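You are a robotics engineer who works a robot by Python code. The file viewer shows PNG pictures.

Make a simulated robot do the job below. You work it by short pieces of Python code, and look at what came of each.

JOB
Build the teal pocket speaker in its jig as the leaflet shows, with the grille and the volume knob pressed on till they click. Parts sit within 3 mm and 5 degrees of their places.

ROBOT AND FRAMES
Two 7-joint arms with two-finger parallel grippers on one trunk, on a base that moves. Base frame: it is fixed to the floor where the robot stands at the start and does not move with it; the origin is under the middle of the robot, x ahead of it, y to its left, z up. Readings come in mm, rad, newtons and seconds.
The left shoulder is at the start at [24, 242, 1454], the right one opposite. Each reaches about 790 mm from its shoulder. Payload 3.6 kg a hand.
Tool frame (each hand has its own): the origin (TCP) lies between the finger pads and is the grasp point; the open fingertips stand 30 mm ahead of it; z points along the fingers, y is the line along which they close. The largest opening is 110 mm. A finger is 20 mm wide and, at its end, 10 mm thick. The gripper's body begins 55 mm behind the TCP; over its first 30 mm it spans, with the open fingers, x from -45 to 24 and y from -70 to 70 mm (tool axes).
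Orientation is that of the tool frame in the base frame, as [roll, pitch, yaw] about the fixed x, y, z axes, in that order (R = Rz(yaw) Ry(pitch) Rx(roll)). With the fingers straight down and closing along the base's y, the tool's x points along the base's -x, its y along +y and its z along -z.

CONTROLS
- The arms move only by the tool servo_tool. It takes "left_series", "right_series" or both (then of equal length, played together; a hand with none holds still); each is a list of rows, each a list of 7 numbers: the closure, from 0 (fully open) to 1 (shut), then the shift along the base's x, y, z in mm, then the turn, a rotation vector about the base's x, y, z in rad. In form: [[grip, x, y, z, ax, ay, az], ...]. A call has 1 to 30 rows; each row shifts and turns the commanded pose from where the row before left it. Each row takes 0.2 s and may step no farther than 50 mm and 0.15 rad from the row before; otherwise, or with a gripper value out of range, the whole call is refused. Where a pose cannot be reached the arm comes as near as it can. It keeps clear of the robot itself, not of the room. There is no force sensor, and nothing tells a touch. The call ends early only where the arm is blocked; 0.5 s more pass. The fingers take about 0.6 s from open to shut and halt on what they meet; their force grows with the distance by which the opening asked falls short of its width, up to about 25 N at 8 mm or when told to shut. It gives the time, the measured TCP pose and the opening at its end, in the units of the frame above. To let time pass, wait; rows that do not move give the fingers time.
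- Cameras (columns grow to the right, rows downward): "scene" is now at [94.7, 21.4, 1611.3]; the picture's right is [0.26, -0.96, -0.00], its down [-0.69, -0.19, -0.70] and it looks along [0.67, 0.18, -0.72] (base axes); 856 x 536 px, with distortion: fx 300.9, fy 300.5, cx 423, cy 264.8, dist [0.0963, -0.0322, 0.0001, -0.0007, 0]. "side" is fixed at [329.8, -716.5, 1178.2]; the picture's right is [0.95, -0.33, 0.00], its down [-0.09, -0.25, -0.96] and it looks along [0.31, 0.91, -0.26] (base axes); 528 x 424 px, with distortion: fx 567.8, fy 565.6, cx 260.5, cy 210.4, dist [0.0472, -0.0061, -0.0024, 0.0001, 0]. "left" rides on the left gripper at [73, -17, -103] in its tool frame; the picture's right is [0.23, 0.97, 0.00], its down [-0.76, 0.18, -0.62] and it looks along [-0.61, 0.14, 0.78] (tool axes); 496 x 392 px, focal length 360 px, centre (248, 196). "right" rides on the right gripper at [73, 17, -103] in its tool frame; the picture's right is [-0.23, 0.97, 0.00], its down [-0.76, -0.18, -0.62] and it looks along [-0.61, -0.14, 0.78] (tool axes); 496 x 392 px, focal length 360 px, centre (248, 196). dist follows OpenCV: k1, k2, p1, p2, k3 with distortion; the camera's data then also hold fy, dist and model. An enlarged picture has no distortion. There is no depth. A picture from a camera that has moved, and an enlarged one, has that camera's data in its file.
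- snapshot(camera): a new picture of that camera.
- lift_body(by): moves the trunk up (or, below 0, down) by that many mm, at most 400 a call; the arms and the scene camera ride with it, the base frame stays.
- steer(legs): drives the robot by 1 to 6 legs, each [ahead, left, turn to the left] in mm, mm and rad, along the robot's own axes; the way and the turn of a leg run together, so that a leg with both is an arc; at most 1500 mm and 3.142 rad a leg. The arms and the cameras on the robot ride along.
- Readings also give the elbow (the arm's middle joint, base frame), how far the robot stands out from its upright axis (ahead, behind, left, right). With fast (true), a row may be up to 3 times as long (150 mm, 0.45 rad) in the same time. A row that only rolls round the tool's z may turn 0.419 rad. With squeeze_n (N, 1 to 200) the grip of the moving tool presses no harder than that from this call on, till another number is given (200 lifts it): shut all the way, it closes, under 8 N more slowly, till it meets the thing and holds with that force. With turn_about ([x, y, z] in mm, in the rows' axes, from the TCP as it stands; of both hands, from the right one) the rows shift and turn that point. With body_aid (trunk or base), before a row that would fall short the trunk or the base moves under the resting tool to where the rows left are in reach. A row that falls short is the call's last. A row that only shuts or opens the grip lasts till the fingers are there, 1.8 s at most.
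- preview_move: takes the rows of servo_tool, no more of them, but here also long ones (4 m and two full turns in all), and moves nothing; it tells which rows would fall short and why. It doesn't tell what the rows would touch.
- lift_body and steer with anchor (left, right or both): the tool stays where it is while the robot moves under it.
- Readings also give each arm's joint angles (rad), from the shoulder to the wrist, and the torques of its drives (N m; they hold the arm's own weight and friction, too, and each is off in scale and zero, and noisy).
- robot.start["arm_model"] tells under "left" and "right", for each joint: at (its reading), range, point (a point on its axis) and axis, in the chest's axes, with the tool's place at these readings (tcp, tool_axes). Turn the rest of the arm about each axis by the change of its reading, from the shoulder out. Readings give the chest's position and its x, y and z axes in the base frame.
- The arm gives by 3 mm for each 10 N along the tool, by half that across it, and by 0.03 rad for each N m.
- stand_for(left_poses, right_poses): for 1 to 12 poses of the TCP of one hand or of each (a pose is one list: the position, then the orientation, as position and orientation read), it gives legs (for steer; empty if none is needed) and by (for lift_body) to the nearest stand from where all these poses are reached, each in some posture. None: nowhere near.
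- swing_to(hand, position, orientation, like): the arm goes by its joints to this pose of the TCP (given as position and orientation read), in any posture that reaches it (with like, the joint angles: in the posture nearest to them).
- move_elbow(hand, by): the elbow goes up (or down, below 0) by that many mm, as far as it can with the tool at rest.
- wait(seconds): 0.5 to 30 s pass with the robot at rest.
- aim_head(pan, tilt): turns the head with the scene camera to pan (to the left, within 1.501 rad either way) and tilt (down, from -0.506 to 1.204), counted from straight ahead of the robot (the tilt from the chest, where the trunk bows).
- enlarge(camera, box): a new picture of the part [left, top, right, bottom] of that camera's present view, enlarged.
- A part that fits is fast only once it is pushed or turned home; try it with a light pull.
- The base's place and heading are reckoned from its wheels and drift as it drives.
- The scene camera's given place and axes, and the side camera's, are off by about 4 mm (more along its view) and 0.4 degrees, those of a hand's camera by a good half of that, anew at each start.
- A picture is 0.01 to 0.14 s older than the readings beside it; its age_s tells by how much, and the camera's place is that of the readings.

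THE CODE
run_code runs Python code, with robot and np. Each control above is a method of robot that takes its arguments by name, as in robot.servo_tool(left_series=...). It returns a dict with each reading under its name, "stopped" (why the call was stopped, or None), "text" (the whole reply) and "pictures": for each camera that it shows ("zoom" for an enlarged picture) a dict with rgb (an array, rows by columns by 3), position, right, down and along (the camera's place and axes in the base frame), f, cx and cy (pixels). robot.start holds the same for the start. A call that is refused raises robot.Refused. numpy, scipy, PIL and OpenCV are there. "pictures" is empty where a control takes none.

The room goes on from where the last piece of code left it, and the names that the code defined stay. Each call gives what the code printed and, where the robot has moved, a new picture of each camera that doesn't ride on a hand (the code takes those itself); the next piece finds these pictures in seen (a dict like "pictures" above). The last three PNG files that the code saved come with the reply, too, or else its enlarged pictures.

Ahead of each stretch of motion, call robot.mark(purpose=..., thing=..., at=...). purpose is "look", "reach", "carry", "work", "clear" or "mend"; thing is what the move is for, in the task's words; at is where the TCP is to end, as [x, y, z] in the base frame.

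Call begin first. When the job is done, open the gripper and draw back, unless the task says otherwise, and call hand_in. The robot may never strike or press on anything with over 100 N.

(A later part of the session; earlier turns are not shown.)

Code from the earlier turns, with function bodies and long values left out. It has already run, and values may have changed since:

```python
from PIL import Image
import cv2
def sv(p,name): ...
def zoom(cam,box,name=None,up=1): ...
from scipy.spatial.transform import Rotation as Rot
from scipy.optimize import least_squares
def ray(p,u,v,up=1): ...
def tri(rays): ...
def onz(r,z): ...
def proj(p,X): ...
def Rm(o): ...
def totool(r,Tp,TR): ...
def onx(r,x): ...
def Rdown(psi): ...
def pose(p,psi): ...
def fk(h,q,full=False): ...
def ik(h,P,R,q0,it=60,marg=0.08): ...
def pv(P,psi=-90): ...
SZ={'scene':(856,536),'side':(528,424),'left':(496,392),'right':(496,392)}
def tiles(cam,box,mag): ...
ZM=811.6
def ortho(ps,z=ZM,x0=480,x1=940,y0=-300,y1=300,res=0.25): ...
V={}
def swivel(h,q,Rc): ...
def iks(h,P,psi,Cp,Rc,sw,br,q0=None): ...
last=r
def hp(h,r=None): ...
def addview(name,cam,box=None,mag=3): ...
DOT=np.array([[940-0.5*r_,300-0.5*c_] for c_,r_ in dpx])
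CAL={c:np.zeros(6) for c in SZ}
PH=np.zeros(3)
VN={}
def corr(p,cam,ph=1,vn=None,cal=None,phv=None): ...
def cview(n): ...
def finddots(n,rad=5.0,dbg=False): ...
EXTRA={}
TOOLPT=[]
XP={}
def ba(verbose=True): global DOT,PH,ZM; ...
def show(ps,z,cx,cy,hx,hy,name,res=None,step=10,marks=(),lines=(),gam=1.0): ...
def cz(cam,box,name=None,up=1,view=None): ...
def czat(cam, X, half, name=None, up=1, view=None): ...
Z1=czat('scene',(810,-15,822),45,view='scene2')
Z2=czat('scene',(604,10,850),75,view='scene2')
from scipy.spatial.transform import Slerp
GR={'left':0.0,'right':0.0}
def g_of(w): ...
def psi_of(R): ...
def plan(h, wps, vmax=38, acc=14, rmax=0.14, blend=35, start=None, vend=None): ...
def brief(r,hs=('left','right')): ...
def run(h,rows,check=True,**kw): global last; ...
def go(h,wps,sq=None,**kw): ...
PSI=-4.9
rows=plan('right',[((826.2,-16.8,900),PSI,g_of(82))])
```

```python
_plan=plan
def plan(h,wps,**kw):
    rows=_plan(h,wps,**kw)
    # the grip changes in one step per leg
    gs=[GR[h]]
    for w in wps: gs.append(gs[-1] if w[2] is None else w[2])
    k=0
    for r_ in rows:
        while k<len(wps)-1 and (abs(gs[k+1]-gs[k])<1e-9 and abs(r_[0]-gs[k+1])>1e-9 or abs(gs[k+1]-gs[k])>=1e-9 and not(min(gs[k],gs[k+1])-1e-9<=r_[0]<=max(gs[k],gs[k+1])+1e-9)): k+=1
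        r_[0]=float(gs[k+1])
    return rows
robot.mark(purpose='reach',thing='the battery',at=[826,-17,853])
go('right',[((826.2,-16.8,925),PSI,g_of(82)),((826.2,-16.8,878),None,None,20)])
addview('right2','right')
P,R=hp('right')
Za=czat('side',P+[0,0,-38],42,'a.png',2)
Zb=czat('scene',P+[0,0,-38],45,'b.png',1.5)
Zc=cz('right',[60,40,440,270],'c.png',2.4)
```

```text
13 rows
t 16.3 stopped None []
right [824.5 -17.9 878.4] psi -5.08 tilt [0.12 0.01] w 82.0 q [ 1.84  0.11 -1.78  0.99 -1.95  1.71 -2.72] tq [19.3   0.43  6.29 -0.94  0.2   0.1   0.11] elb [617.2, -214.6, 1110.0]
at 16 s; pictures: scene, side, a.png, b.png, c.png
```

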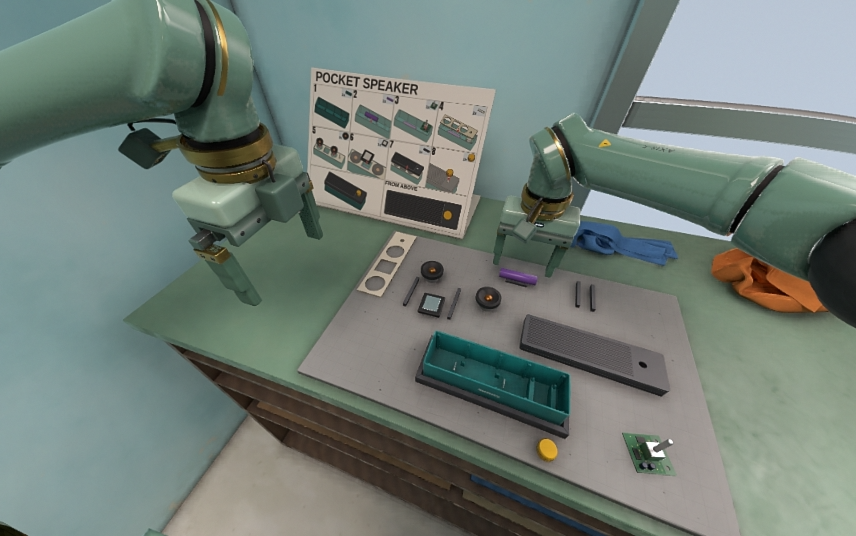

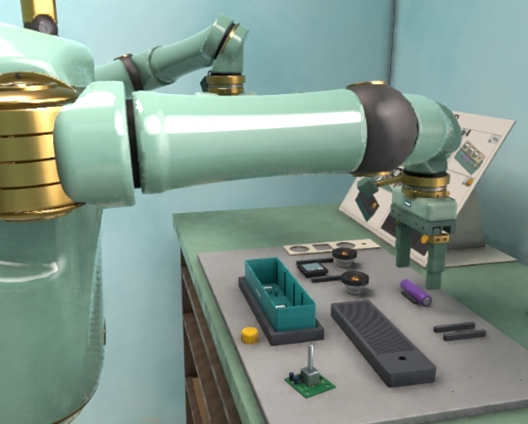

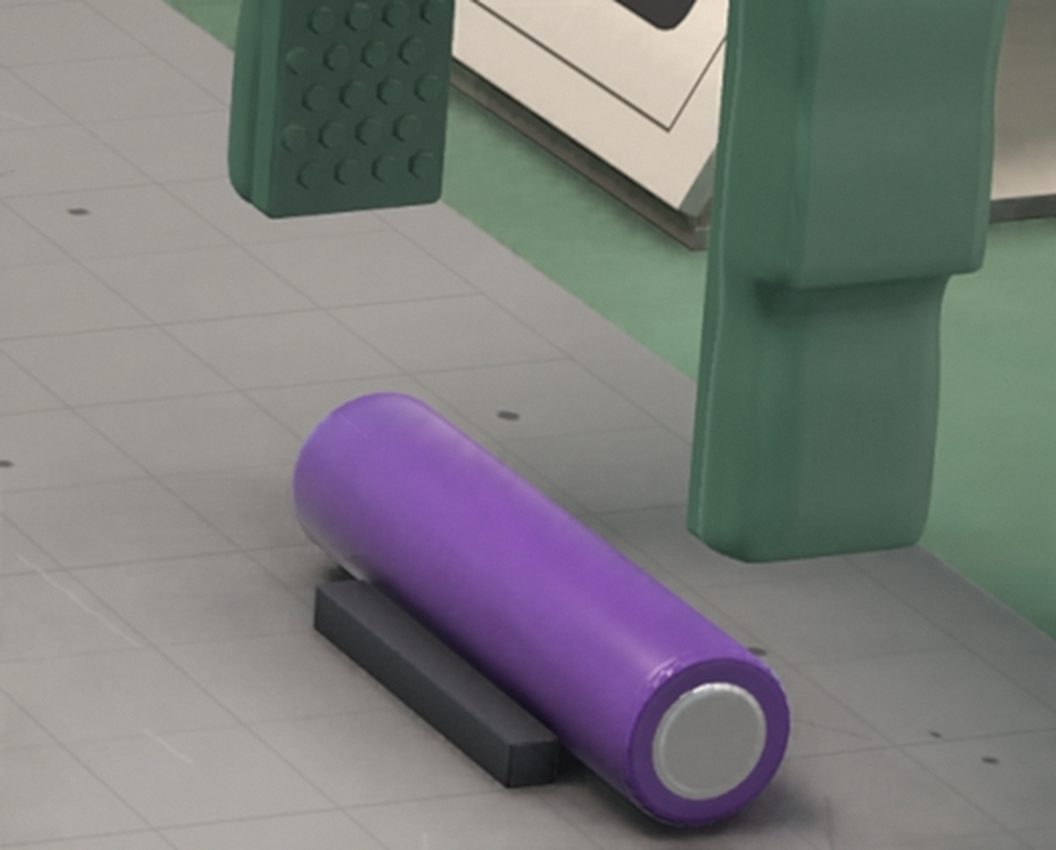

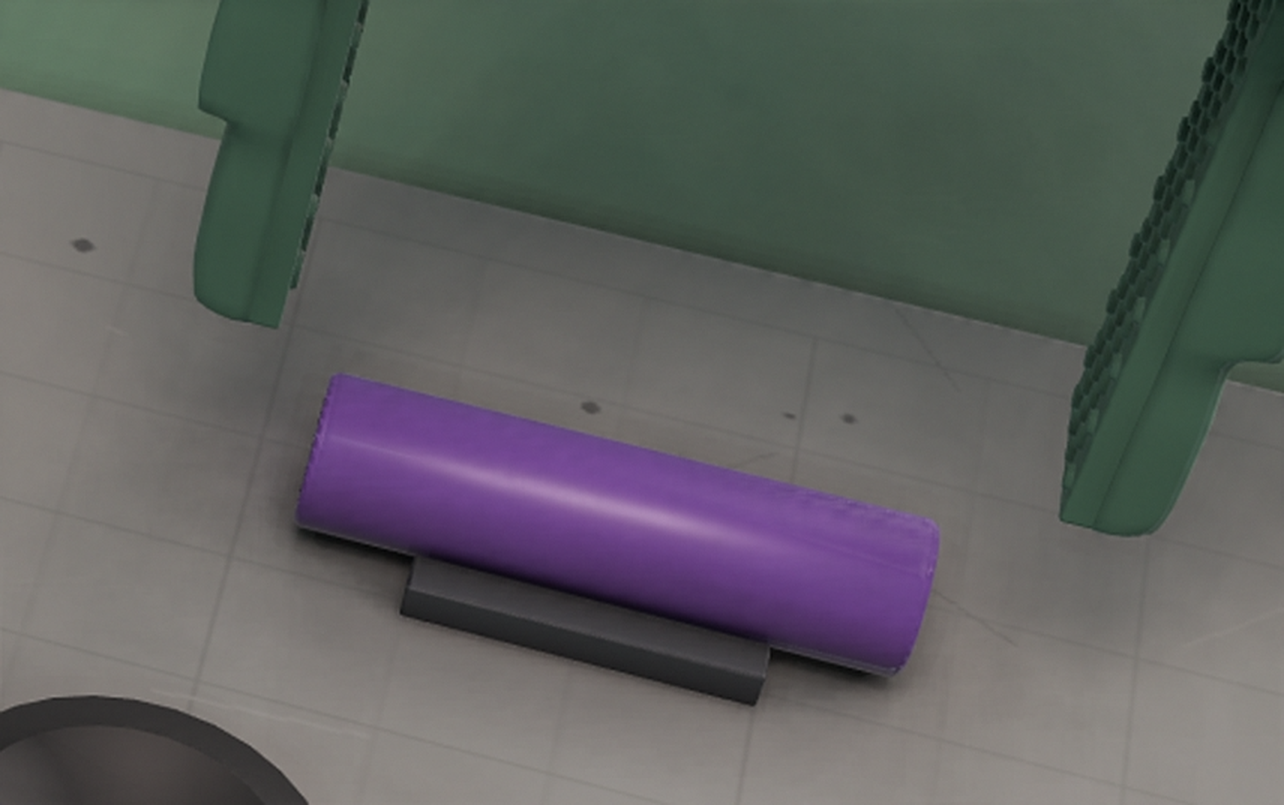

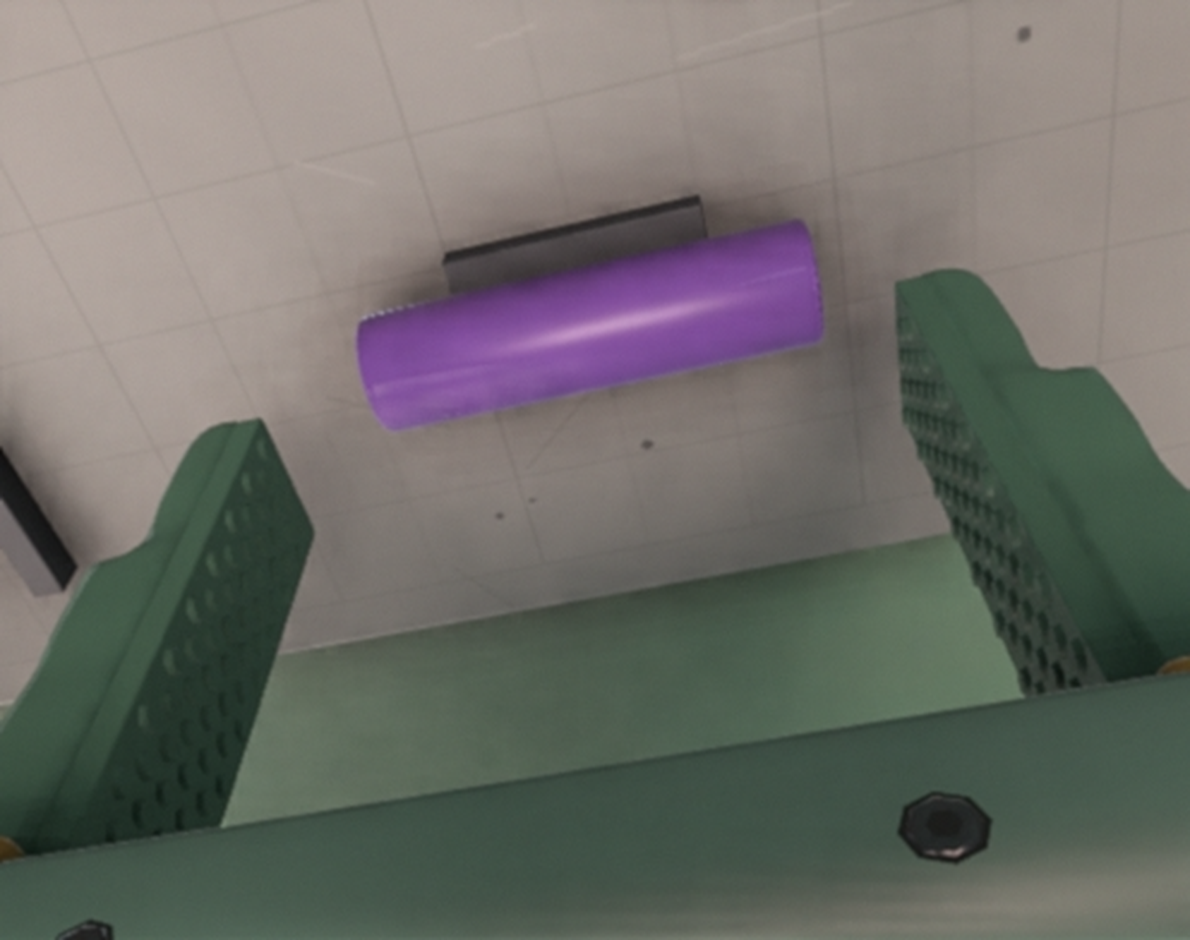

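```python
print(finddots('right2',2.5))
addview('scene3','scene',[295,225,740,536],4);print(finddots('scene3',2))
ba()
def recorr(p_raw,cam,view=None): return corr(p_raw,cam,1,VN.get(view))
Za_=zoom('side',[380,240,470,312]);
T=lambda X:R.T@(X-P)
for nm,rs in (('+y near',[ray(Za,272,217,2),ray(Zb,277,328,1.5),ray(Zc,896,284,2.4)]),('+y near (side, scene)',[ray(Za,272,217,2),ray(Zb,277,328,1.5)]),('+y far',[ray(Za,441,201,2),ray(Zc,904,420,2.4)]),('-y near',[ray(Za,688,530,2),ray(Zb,1062,520,1.5),ray(Zc,260,418,2.4)])):
    X,e=tri(rs);print(nm,X,T(X),e)
print('batt end',tri([ray(Za,710,741,2),ray(Zb,922,597,1.5),ray(Zc,372,373,2.4)]))
f_=show(cview('scene3'),838.7,760,70,70,130,'a.png',res=0.2)
```

```text
4
21
scene0 22 rms 0.06 max 0.15 vn [-0.04 -0.12 -0.18] [ 0.1  -0.01  0.17]
side0 17 rms 0.03 max 0.07 vn [-0.  0.  0.] [ 0.  0. -0.]
right0 5 rms 0.03 max 0.07 vn [ 0.05 -0.08  0.17] [ 0.66  0.37 -0.46]
left0 5 rms 0.02 max 0.04 vn [-0.02  0.04 -0.03] [-0.37 -0.06 -0.05]
scene1 20 rms 0.04 max 0.13 vn [0.03 0.13 0.12] [-0.1   0.04  0.02]
scene2 22 rms 0.02 max 0.06 vn [-0.07  0.02 -0.08] [ 0.04 -0.03 -0.15]
right1 8 rms 0.01 max 0.02 vn [ 0.02 -0.02  0.01] [0.2  0.24 0.85]
left1 8 rms 0.01 max 0.03 vn [-0.02 -0.03  0.04] [0.1  0.27 0.  ]
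right2 4 rms 0.03 max 0.05 vn [-0.07  0.12 -0.19] [-0.58 -0.19 -0.42]
scene3 21 rms 0.02 max 0.07 vn [ 0.07 -0.02  0.13] [-0.02 -0.01 -0.04]
scene [-0.21  0.7   0.41] [ 2.33 -1.37  0.38] sd [0.83 1.2  1.31]
side [-0.8   0.55  6.35] [ 0.11  3.   -0.69] sd [1.92 1.61 1.28]
left [-1.72  0.51  1.52] [-1.94  1.51 -0.34] sd [0.73 1.08 1.34]
right [ 0.1   0.61 -0.97] [ 2.06  3.29 -0.35] sd [0.88 1.15 1.39]
PH [2.81 2.39] -2.8298587134982047 ZM 810.99 +- 1.61 dot sd [0.74 0.61]
+y near [819.74  24.85 847.65] [ 8.59 42.14 30.75] [0.4, 0.1, 0.4]
+y near (side, scene) [819.95  24.72 847.64] [ 8.36 42.04 30.76] [0.2, 0.2]
+y far [838.94  23.21 847.62] [-10.69  42.21  30.82] [0.2, 0.2]
-y near [812.11 -58.45 847.67] [  8.82 -41.5   30.7 ] [0.3, 0.4, 0.6]
batt end (array([822.06, -50.78, 821.64]), [0.4, 0.4, 0.8])
a.png x=830.00-0.2000*row, y=200.00-0.2000*col
at 16 s; pictures: a.png
```

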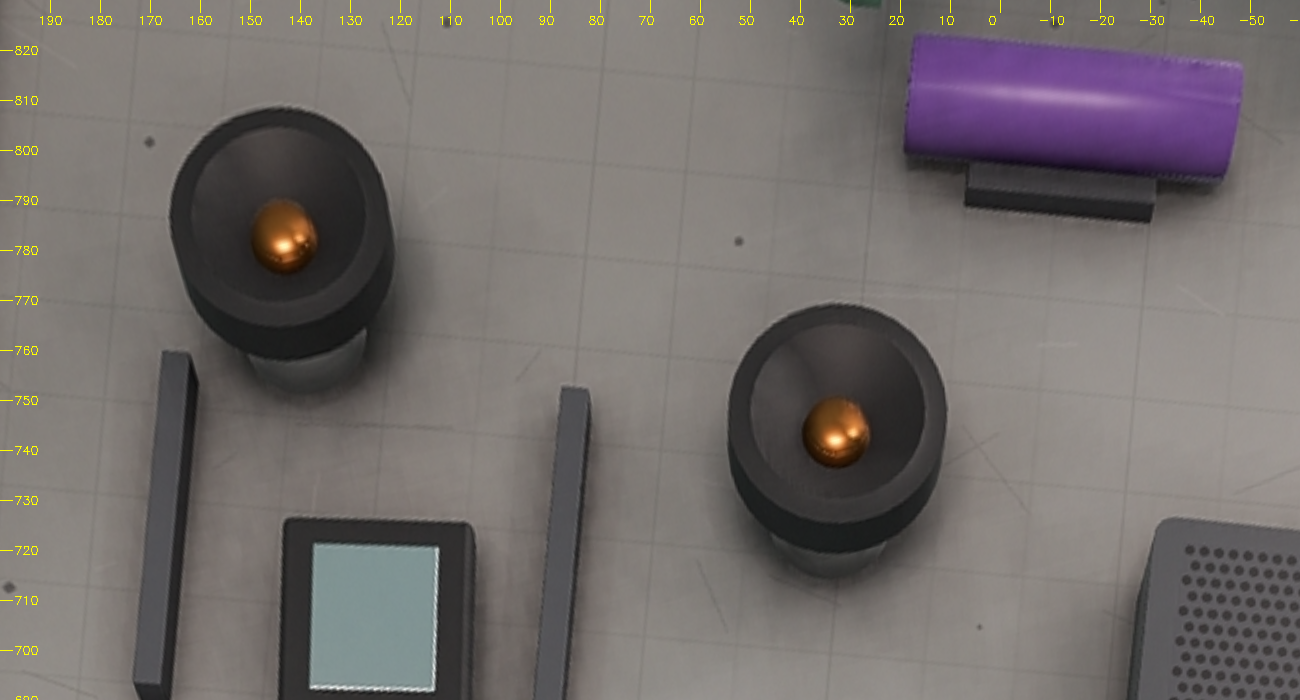

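```python
import inspect
def nrm(p,u,v,up=1): return (((u+0.5)/up-0.5-p['cx'])/p['f'],((v+0.5)/up-0.5-p['cy'])/p['f'])
def ba(verbose=True):
    global ZM,DOT,PH
    names=[n for n in V if V[n].get('dots') or any(o[0]==n for e in EXTRA.values() for o in e) or any(n in (o[0],o[3]) for o in TOOLPT)]
    cams=list(SZ);nd=len(DOT);ek=list(EXTRA)
    def base(n):
        p=V[n]['t'][0];R=np.c_[p['right'],p['down'],p['along']];U,_,Wt=np.linalg.svd(R);return np.array(p['position'],float),U@Wt
    B={n:base(n) for n in names}
    x0=np.r_[np.concatenate([CAL[c] for c in cams]),PH,ZM,DOT.ravel(),np.concatenate([VN.get(n,np.zeros(6)) for n in names]),np.concatenate([XP[k] for k in ek]) if ek else []]
    o1=28+2*nd;o2=o1+6*len(names)
    pri={'scene':[3,3,5,.006,.006,.006],'side':[5,5,6,.008,.008,.008],'left':[2,2,3,.004,.004,.004],'right':[2,2,3,.004,.004,.004]}
    pv_={'scene':[.3]*3+[.0006]*3,'side':[.01]*3+[1e-5]*3,'left':[.3]*3+[.0012]*3,'right':[.3]*3+[.0012]*3}
    def f(x,rep=False):
        cal={c:x[6*i:6*i+6] for i,c in enumerate(cams)};g=x[24:27];z=x[27];D=x[28:o1].reshape(-1,2)
        res=[cal[c]/pri[c] for c in cams]+[g/[3,3,.006],(D-DOT).ravel()/50];PO={};VV={}
        for j,n in enumerate(names):
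            v=V[n];vn=x[o1+6*j:o1+6*j+6];VV[n]=vn;c=cal[v['cam']]+vn;res.append(vn/pv_[v['cam']])
            pos,R=B[n];pos=pos+R@c[:3];R=R@Rot.from_rotvec(c[3:]).as_matrix()
            if v['ph']==0 and v['cam']!='side':
                Z=Rot.from_euler('z',g[2]).as_matrix();pos=Z@pos+[g[0],g[1],0];R=Z@R
            PO[n]=(pos,R)
            if v.get('dots'):
                I=list(v['dots']);ob=np.array([v['dots'][i][:2] for i in I])
                Q=(np.c_[D[I],np.full(len(I),z)]-pos)@R;e=(Q[:,:2]-ob*Q[:,2:])
                res.append(e.ravel()/(0.06 if v['cam'] in('left','right') else 0.1))
                if rep and (rep==2 or j>=len(names)-3): print(n,len(I),'rms %.2f max %.2f'%(np.sqrt((e**2).mean()),np.abs(e).max()),'vn',vn[:3],vn[3:]*1000)
        for j,k in enumerate(ek):
            X=x[o2+3*j:o2+3*j+3]
            for n,a,b in EXTRA[k]:
                Q=(X-PO[n][0])@PO[n][1];e=Q[:2]-np.array([a,b])*Q[2];res.append(e/0.25)
                if rep and np.abs(e).max()>0.5: print('extra',k,n,e)
        for n,a,b,hv,Xt in TOOLPT:
            pos,R=B[hv];Xc=R.T@(V[hv]['P']+V[hv]['R']@np.array(Xt)-pos);vn=VV[hv]
            X=pos+R@(vn[:3]+Xc+np.cross(vn[3:],Xc))
            Q=(X-PO[n][0])@PO[n][1];e=Q[:2]-np.array([a,b])*Q[2];res.append(e/0.2)
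            if rep and (rep==2 or np.abs(e).max()>0.35): print('tool',n,Xt,e)
        return np.concatenate(res)
    o=least_squares(f,x0,loss='soft_l1',f_scale=2,x_scale='jac');x=o.x
    for i,c in enumerate(cams): CAL[c]=x[6*i:6*i+6].copy()
    PH=x[24:27].copy();ZM=x[27];DOT=x[28:o1].reshape(-1,2).copy()
    for j,n in enumerate(names): VN[n]=x[o1+6*j:o1+6*j+6].copy()
    for j,k in enumerate(ek): XP[k]=x[o2+3*j:o2+3*j+3].copy()
    C=np.linalg.inv(o.jac.T@o.jac);sdv=np.sqrt(np.diag(C))
    if verbose: f(x,verbose)
    for i,c in enumerate(cams): print(c,CAL[c][:3],CAL[c][3:]*1000,'sd',sdv[6*i:6*i+3])
    print('PH',PH[:2],PH[2]*1000,'ZM %.2f +- %.2f'%(ZM,sdv[27]),'dot17',DOT[17],'sd',sdv[28+34:28+36])
def truetool(hv):
    p=V[hv]['t'][0];R=np.c_[p['right'],p['down'],p['along']];pos=np.array(p['position']);vn=VN[hv]
    dR=Rot.from_rotvec(R@vn[3:]).as_matrix()
    return pos+R@vn[:3]+dR@(V[hv]['P']-pos),dR@V[hv]['R']
w=41.8;hw=9.65
TOOLPT[:]=[('side0',*nrm(Za,272,217,2),'right2',(hw,w,30)),('side0',*nrm(Za,441,201,2),'right2',(-hw,w,30)),
('scene3',*nrm(Zb,277,328,1.5),'right2',(hw,w,30)),('scene3',*nrm(Zb,1062,520,1.5),'right2',(hw,-w,30)),
('right2',*nrm(Zc,896,284,2.4),'right2',(hw,w,30)),('right2',*nrm(Zc,260,418,2.4),'right2',(hw,-w,30)),('right2',*nrm(Zc,315,535,2.4),'right2',(-hw,-w,30))]
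ba(2)
print(truetool('right2')[0],V['right2']['P'])
f1=show(cview('right2'),ZM+9.25,826,-17,25,55,'a.png',res=0.1)
f2=show(cview('scene3'),ZM+9.25,826,-17,25,55,'b.png',res=0.1)
f3=show(cview('scene3'),ZM+13.8,606,30,25,55,'c.png',res=0.1)
```

```text
scene0 22 rms 0.05 max 0.14 vn [-0.03 -0.22 -0.12] [-0.08 -0.01  0.3 ]
side0 17 rms 0.02 max 0.06 vn [-0. -0.  0.] [ 0.  0. -0.]
right0 5 rms 0.02 max 0.03 vn [ 0.07 -0.13  0.42] [ 0.62  0.23 -0.35]
left0 5 rms 0.02 max 0.04 vn [ 0.08  0.02 -0.14] [-0.15  0.32  0.31]
scene1 20 rms 0.04 max 0.12 vn [0.1  0.25 0.09] [0.02 0.13 0.04]
scene2 22 rms 0.02 max 0.05 vn [-0.14  0.04 -0.1 ] [ 0.12 -0.04 -0.24]
right1 8 rms 0.01 max 0.02 vn [ 0.11 -0.03  0.09] [0.13 0.22 0.96]
left1 8 rms 0.01 max 0.03 vn [-0.12  0.    0.14] [-0.02 -0.21 -0.21]
right2 4 rms 0.02 max 0.03 vn [-0.12  0.35 -0.35] [-1.03 -0.23 -0.1 ]
scene3 21 rms 0.02 max 0.07 vn [ 0.05 -0.07  0.13] [-0.04 -0.08 -0.08]
tool side0 (9.65, 41.8, 30) [-0.18 -0.01]
tool side0 (-9.65, 41.8, 30) [ 0.05 -0.09]
tool scene3 (9.65, 41.8, 30) [ 0.13 -0.01]
tool scene3 (9.65, -41.8, 30) [-0.18 -0.11]
tool right2 (9.65, 41.8, 30) [-0.28 -0.13]
tool right2 (9.65, -41.8, 30) [0.09 0.12]
tool right2 (-9.65, -41.8, 30) [-0.05 -0.1 ]
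scene [-0.94  0.09 -0.98] [ 2.34 -0.36  1.47] sd [0.48 0.42 0.45]
side [-2.88 -1.    6.52] [ 0.13  4.4  -0.34] sd [0.92 0.44 0.77]
left [-1.99  1.21  0.12] [-1.93  1.14  1.01] sd [0.51 0.46 0.45]
right [-0.24  0.44 -2.76] [1.6  3.57 0.73] sd [0.27 0.27 0.22]
PH [2.94 2.81] -2.6774987682230615 ZM 812.69 +- 0.34 dot17 [562.    8.5] sd [50. 50.]
[824.61 -18.09 878.96] [824.5 -17.9 878.4]
a.png x=851.00-0.1000*row, y=38.00-0.1000*col
b.png x=851.00-0.1000*row, y=38.00-0.1000*col
c.png x=631.00-0.1000*row, y=85.00-0.1000*col
at 16 s; pictures: a.png, b.png, c.png
```

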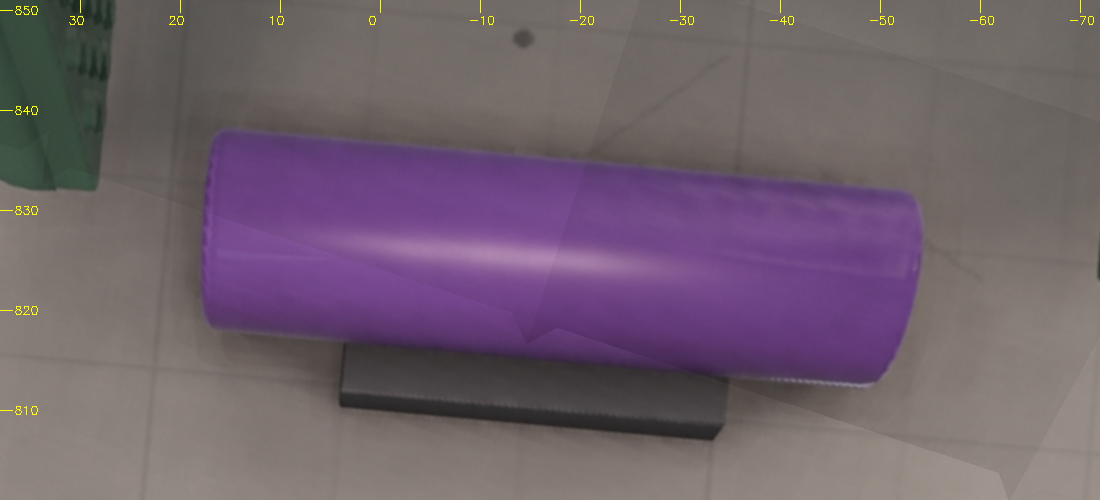

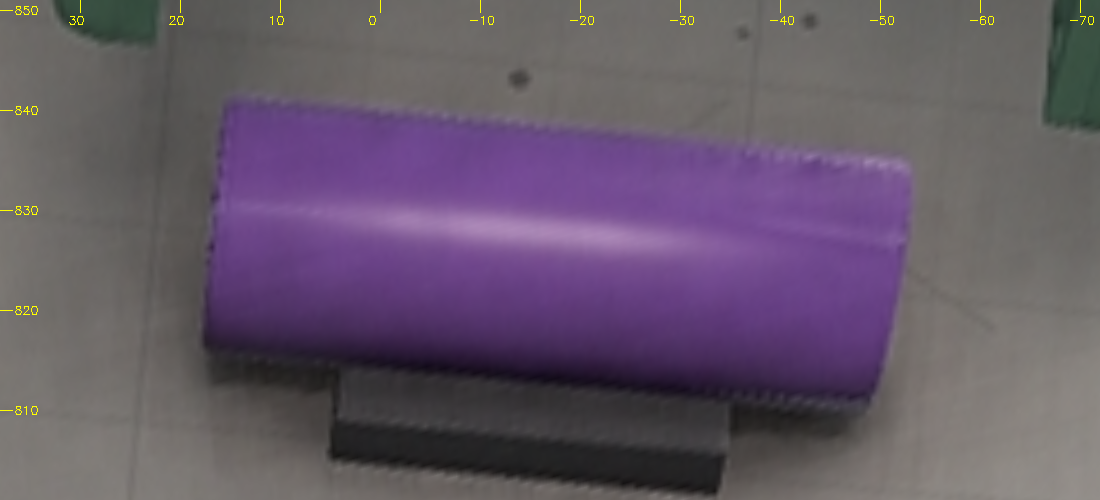

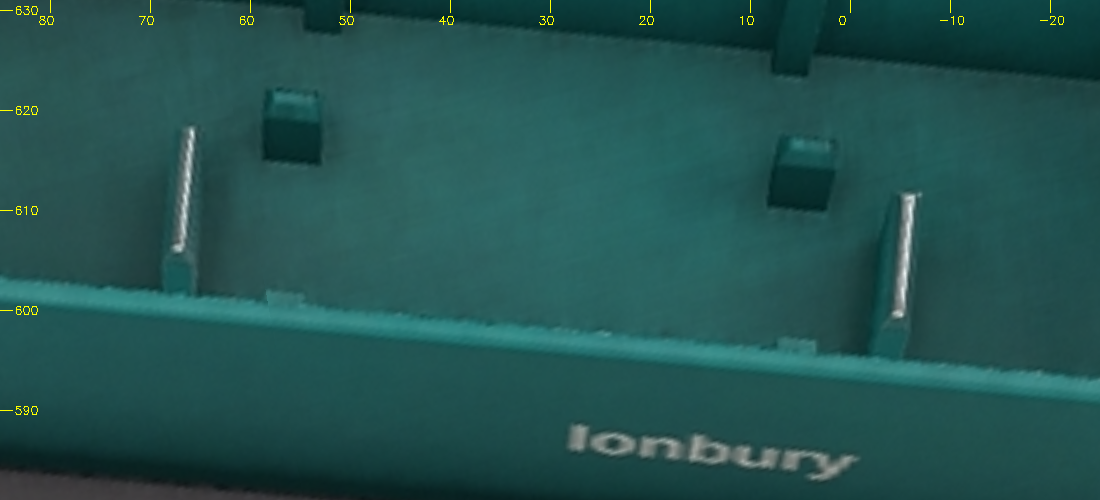

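```python
robot.mark(purpose='reach',thing='the battery',at=[825,-17.3,854])
go('right',[((825.0,-17.2,854.0),PSI,None,12)])
P,R=hp('right')
Za=czat('side',P+[0,0,-28],30,'a.png',2)
Zb=czat('scene',P+[0,0,-28],35,'b.png',1.5)
```

```text
3 rows
t 17.5 stopped None []
right [825.7 -15.6 854. ] psi -4.33 tilt [0.06 0.03] w 82.0 q [ 1.8   0.1  -1.78  0.96 -1.96  1.67 -2.72] tq [18.58  0.45  5.99 -0.34  0.1   0.11  0.12] elb [614.1, -210.4, 1091.3]
at 18 s; pictures: scene, side, a.png, b.png
```

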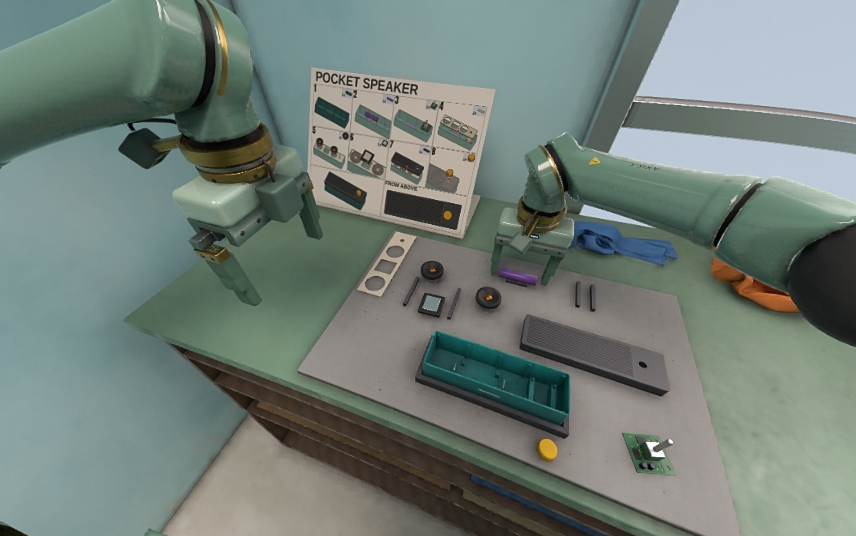

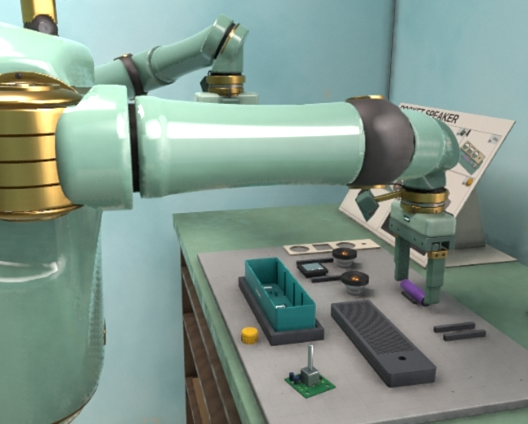

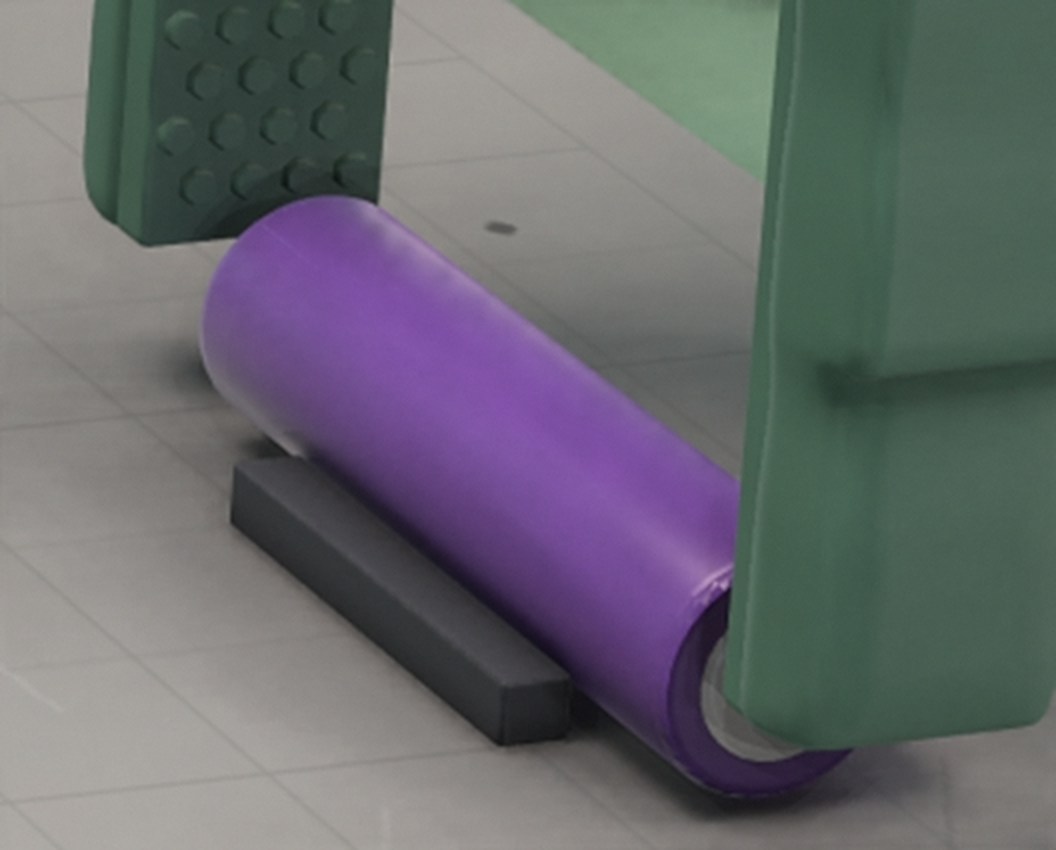

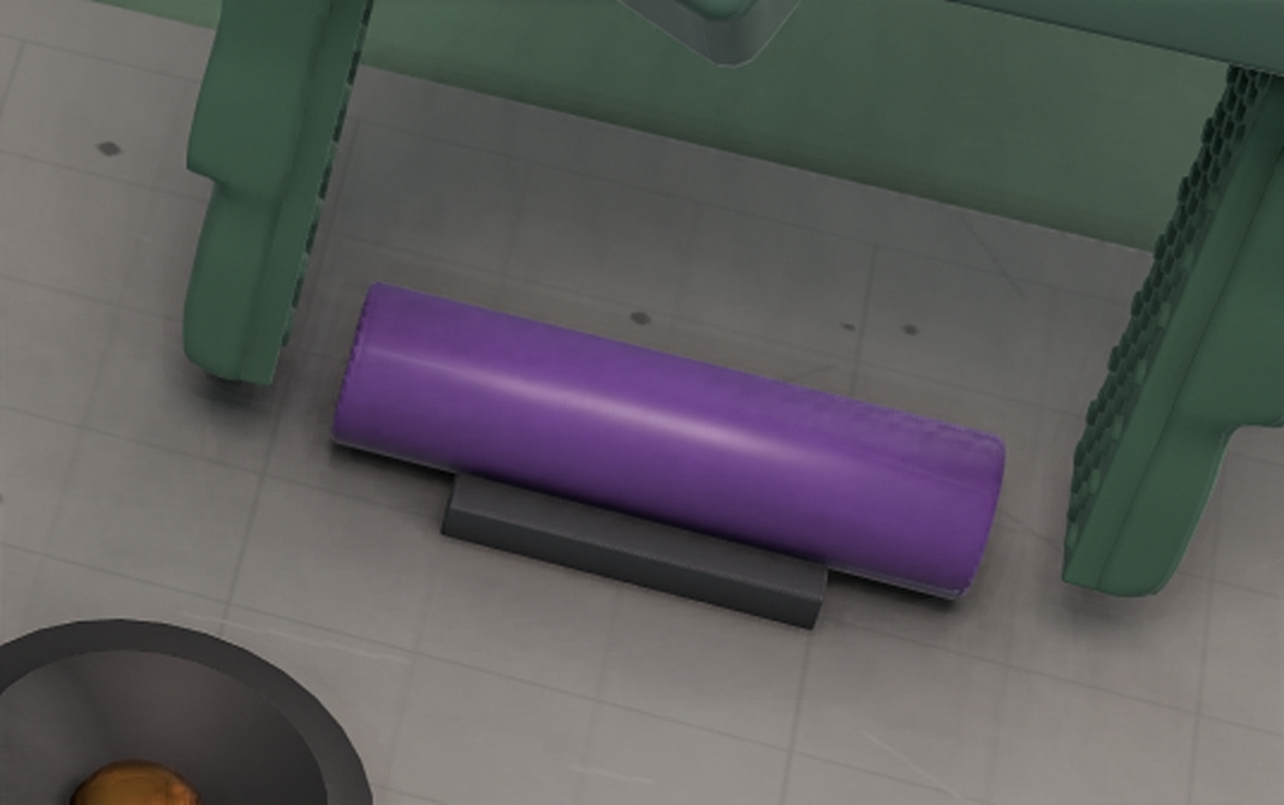

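```python
T=lambda X:R.T@(X-P)
X,e=tri([ray(Za,146,246,2),ray(Zb,271,384,1.5)]);print(X,T(X),e)
X,e=tri([ray(Za,726,703,2),ray(Zb,1063,581,1.5)]);print(X,T(X),e)
addview('right3','right');print(finddots('right3',2));ba();print(truetool('right3')[0],V['right3']['P'],psi_of(truetool('right3')[1]))
print(last['chest position'],last['robot x, y, heading'])
Z2=czat('scene',(604,10,850),75,view='scene3')
fb=show([Z2],ZM+48.2,604,10,45,105,'b.png',res=0.15)
Z3=czat('side',(604,10,840),50,'a.png',2.4)
```

```text
[818.85  24.93 825.47] [ 9.92 39.88 28.54] [0.0, 0.0]
[811.71 -58.3  825.53] [ 10.75 -43.65  28.43] [0.0, 0.0]
4
right2 4 rms 0.02 max 0.04 vn [-0.12  0.43 -0.52] [-1.2  -0.12 -0.34]
scene3 21 rms 0.02 max 0.07 vn [ 0.06 -0.07  0.11] [-0.03 -0.09 -0.1 ]
right3 4 rms 0.01 max 0.02 vn [ 0.03 -0.11  0.19] [ 0.51 -0.2   0.79]
scene [-0.93  0.01 -0.99] [ 2.37 -0.37  1.41] sd [0.47 0.4  0.45]
side [-2.81 -1.19  6.63] [ 0.11  4.34 -0.36] sd [0.87 0.4  0.72]
left [-2.01  1.35  0.05] [-1.88  1.13  0.98] sd [0.51 0.43 0.44]
right [-0.25  0.42 -2.74] [1.57 3.61 0.93] sd [0.26 0.25 0.22]
PH [2.98 2.78] -2.636182188506553 ZM 812.90 +- 0.29 dot17 [562.    8.5] sd [50. 50.]
[825.69 -15.58 853.74] [825.7 -15.6 854. ] -4.373647836001205
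[285.7, 36.9, 1105.5] [199.6, 33.6, -0.005]
b.png x=649.00-0.1500*row, y=115.00-0.1500*col
at 18 s; pictures: b.png, a.png
```

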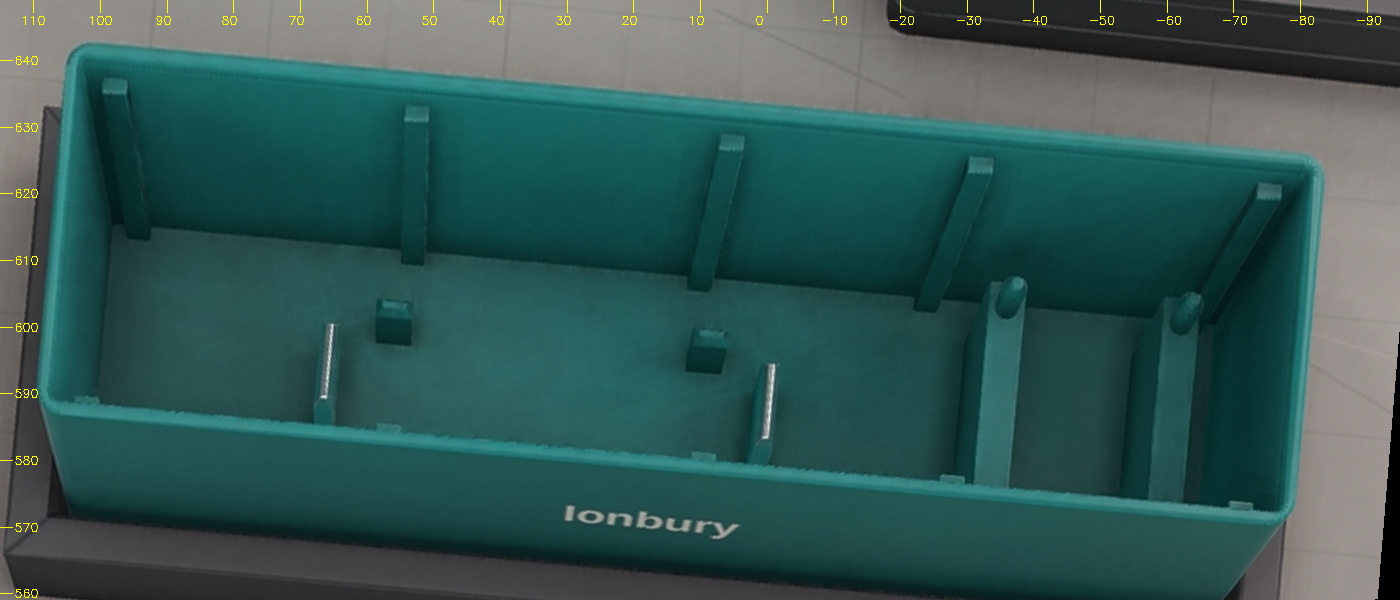

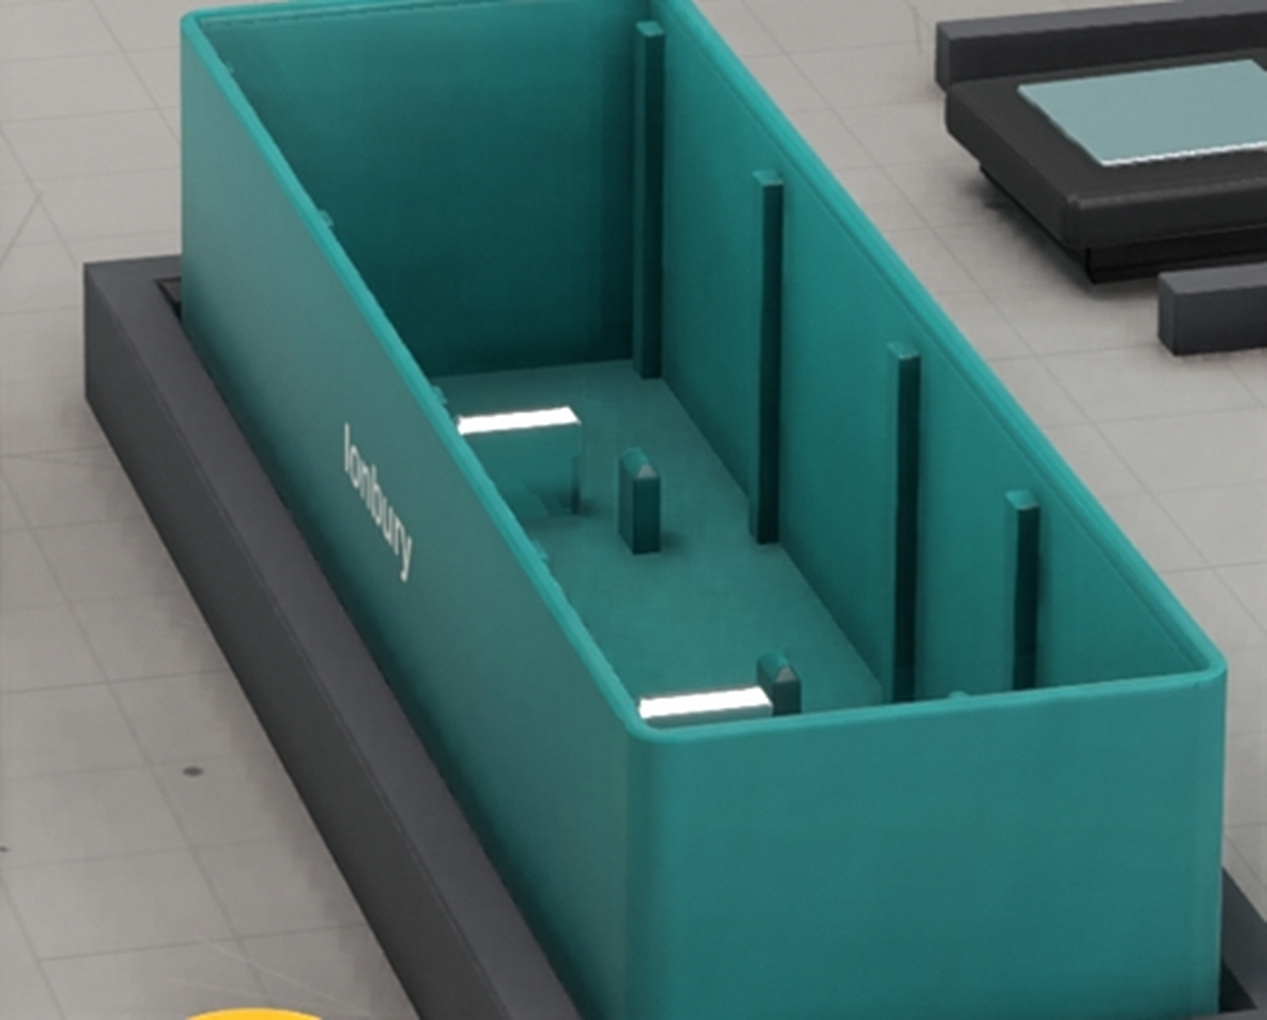

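```python
def camR(p):
    R=np.c_[p['right'],p['down'],p['along']];U,_,Wt=np.linalg.svd(R);return U@Wt
for n in V:
    if 'P' in V[n]:
        for p in (V[n]['t'][0],V[n]['t'][-1]):
            print(n,V[n]['R'].T@(p['position']-V[n]['P']),Rot.from_matrix(V[n]['R'].T@camR(p)).as_rotvec()*1000)
s=robot.snapshot(camera='right');print(s.keys(),s['text'])
s=robot.preview_move(right_series=[[GR['right'],0,0,0,0,0,0]]);print(s.keys(),s['text'])
```

```text
right0 [  73.4    17.29 -103.22] [-478.03 -602.9  1726.61]
right0 [  73.4    17.29 -103.22] [-478.03 -602.9  1726.61]
left0 [  73.09  -17.28 -101.81] [-565.67 -450.46 1285.58]
left0 [  73.09  -17.28 -101.81] [-565.67 -450.46 1285.58]
right1 [  73.6    16.73 -101.89] [-481.56 -604.94 1722.83]
right1 [  73.6    16.73 -101.89] [-481.56 -604.94 1722.83]
left1 [  71.85  -15.82 -103.55] [-564.66 -450.78 1287.07]
left1 [  71.85  -15.82 -103.55] [-564.66 -450.78 1287.07]
right2 [  70.92   17.42 -100.63] [-476.11 -601.58 1723.81]
right2 [  70.92   17.42 -100.63] [-476.11 -601.58 1723.81]
right3 [  71.89   15.77 -102.56] [-475.66 -603.64 1725.11]
right3 [  71.89   15.77 -102.56] [-475.66 -603.64 1725.11]
dict_keys(['stopped', 'text', 'taken', 'pictures']) taken
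dict_keys(['stopped', 'text', 'every row is in reach', 'pictures']) every row is in reach
at 18 s; pictures: scene, side
```

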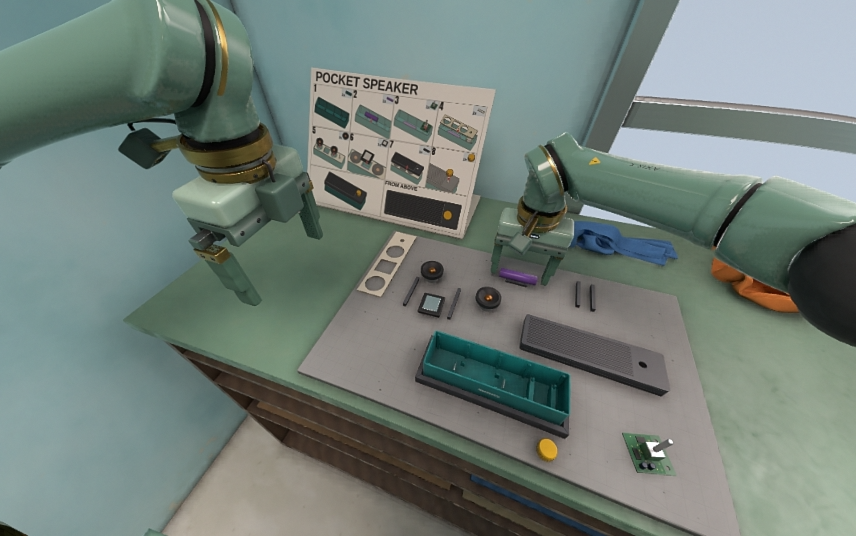

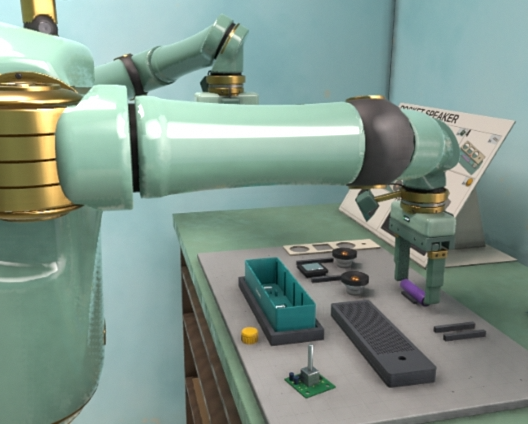

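```python
def mount(h):
    sg=1 if h=='right' else -1;a=np.radians(13.15)*sg;c=0.7827;s=np.sqrt(1-c*c)
    al=np.array([-s*np.cos(a),-s*np.sin(a),c]);rt=np.array([-np.sin(a),np.cos(a),0]);return np.c_[rt,np.cross(al,rt),al]
MM={'right':np.array([72.8,17.0,-102.7]),'left':np.array([72.8,-17.0,-102.7])}
print(Rot.from_matrix(mount('right')).as_rotvec()*1000,Rot.from_matrix(mount('left')).as_rotvec()*1000)
def tool_from(p,h):
    R=camR(p)@mount(h).T;return np.array(p['position'])-R@MM[h],R
def hp(h,r=None):
    return tool_from(robot.snapshot(camera=h)['pictures'][h],h)
for n in V:
    if 'P' in V[n]:
        P_,R_=tool_from(V[n]['t'][0],V[n]['cam']);print(n,P_,P_-V[n]['P'],'%.2f'%psi_of(R_),np.degrees(R_[:2,2]));V[n]['P'],V[n]['R']=P_,R_
TOOLPT+=[('side0',*nrm(Za,146,246,2),'right3',(hw,w,30)),('scene3',*nrm(Zb,271,384,1.5),'right3',(hw,w,30)),('scene3',*nrm(Zb,1063,581,1.5),'right3',(hw,-w,30))]
ba(2)
```

```text
[-477.5  -601.92 1724.04] [-566.54 -449.44 1287.3 ]
right0 [ 385.94 -144.64 1077.17] [-0.56  0.16  0.57] -0.13 [-0.01  0.07]
left0 [ 411.44  226.14 1059.42] [-0.26 -0.36 -0.88] 0.03 [ 0.03 -0.06]
right1 [ 586.86 -109.93 1075.92] [-0.34 -0.23 -0.48] -0.29 [ 0.08 -0.04]
left1 [ 615.15  293.68 1009.11] [ 0.85 -1.02  0.81] -94.99 [ 0.14 -0.06]
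right2 [826.3  -17.69 876.27] [ 1.8   0.21 -2.13] -5.07 [ 0.05 -0.02]
right3 [826.43 -17.19 853.87] [ 0.73 -1.59 -0.13] -4.43 [ 0.03 -0.06]
scene0 22 rms 0.05 max 0.13 vn [-0.05 -0.14 -0.15] [-0.14 -0.04  0.23]
side0 17 rms 0.02 max 0.05 vn [0. 0. 0.] [-0.  0. -0.]
right0 5 rms 0.02 max 0.03 vn [ 0.05 -0.12  0.33] [ 0.57  0.14 -0.65]
left0 5 rms 0.02 max 0.03 vn [-0.05  0.08 -0.05] [-0.28 -0.14  0.01]
scene1 20 rms 0.04 max 0.13 vn [-0.01  0.24  0.09] [-0.01  0.01  0.02]
scene2 22 rms 0.02 max 0.05 vn [-0.06  0.02 -0.08] [ 0.17  0.02 -0.21]
right1 8 rms 0.01 max 0.02 vn [-0.03  0.04 -0.01] [-0.11 -0.09  0.75]
left1 8 rms 0.01 max 0.03 vn [ 0.01 -0.07  0.07] [ 0.13  0.35 -0.09]
right2 4 rms 0.02 max 0.03 vn [-0.08  0.23 -0.67] [-1.3   0.09 -0.46]
scene3 21 rms 0.02 max 0.07 vn [ 0.13 -0.1   0.14] [ 0.   -0.01 -0.05]
right3 4 rms 0.01 max 0.02 vn [ 0.05 -0.17  0.12] [1.07 0.01 0.72]
tool side0 (9.65, 41.8, 30) [-0.04  0.01]
tool side0 (-9.65, 41.8, 30) [ 0.2  -0.05]
tool scene3 (9.65, 41.8, 30) [ 0.13 -0.11]
tool scene3 (9.65, -41.8, 30) [-0.2  -0.14]
tool right2 (9.65, 41.8, 30) [-0.28  0.03]
tool right2 (9.65, -41.8, 30) [0.13 0.16]
tool right2 (-9.65, -41.8, 30) [-0.04 -0.08]
tool side0 (9.65, 41.8, 30) [-0.28 -0.03]
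tool scene3 (9.65, 41.8, 30) [-0.11  0.28]
tool scene3 (9.65, -41.8, 30) [0.05 0.01]
scene [-0.18  0.87  1.17] [ 2.53 -1.85 -0.4 ] sd [0.46 0.39 0.44]
side [0.24 0.63 7.15] [-0.01  2.16 -0.94] sd [0.85 0.39 0.71]
left [-1.81  0.44  1.9 ] [-1.73  2.47 -0.87] sd [0.5  0.43 0.43]
right [ 0.41  0.27 -0.22] [ 1.37  4.32 -0.99] sd [0.25 0.25 0.2 ]
PH [3.15 2.18] -2.848950166370246 ZM 810.79 +- 0.27 dot17 [562.    8.5] sd [50. 50.]
at 18 s; pictures: none, as the robot has not moved
```

```python
def grip(h,g,sq=None,n=1):
    return run(h,[[g,0,0,0,0,0,0]]*n,check=False,**({'squeeze_n':sq} if sq else {}))
grip('right',1.0,15)
def tview(p,h):
    # picture expressed in the tool frame
    q=dict(p);R=mount(h);c=CAL[h];q['position']=MM[h]+R@c[:3];R=R@Rot.from_rotvec(c[3:]).as_matrix()
    q.update(right=R[:,0],down=R[:,1],along=R[:,2]);return q
def flipv(q):
    # tool frame turned so that z is up and x is away from the camera: (X,Y,Z)=(-x,y,-z)
    F=np.diag([-1.,1,-1]);q=dict(q)
    for k in('position','right','down','along'): q[k]=F@q[k]
    return q
def inhand(h,mag=3,box=(0,0,496,262)): return [flipv(tview(p,h)) for p in tiles(h,list(box),mag)]
IH=inhand('right',2,(100,60,400,240))
f1=show(IH,-33.5,0,0,25,55,'a.png',res=0.1)
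P,R=hp('right');Za=czat('side',P+[0,0,-28],30,'b.png',2)
```

```text
t 18.9 stopped None []
right [826.65 -17.3  854.77] psi -4.44 tilt [-0.07 -0.13] w 67.1 q [ 1.8   0.1  -1.78  0.96 -1.96  1.67 -2.72] tq [18.85 -0.28  6.09 -0.96  0.14  0.12  0.06] elb [616.7, -208.9, 1094.0]
a.png x=25.00-0.1000*row, y=55.00-0.1000*col
at 19 s; pictures: scene, side, a.png, b.png
```

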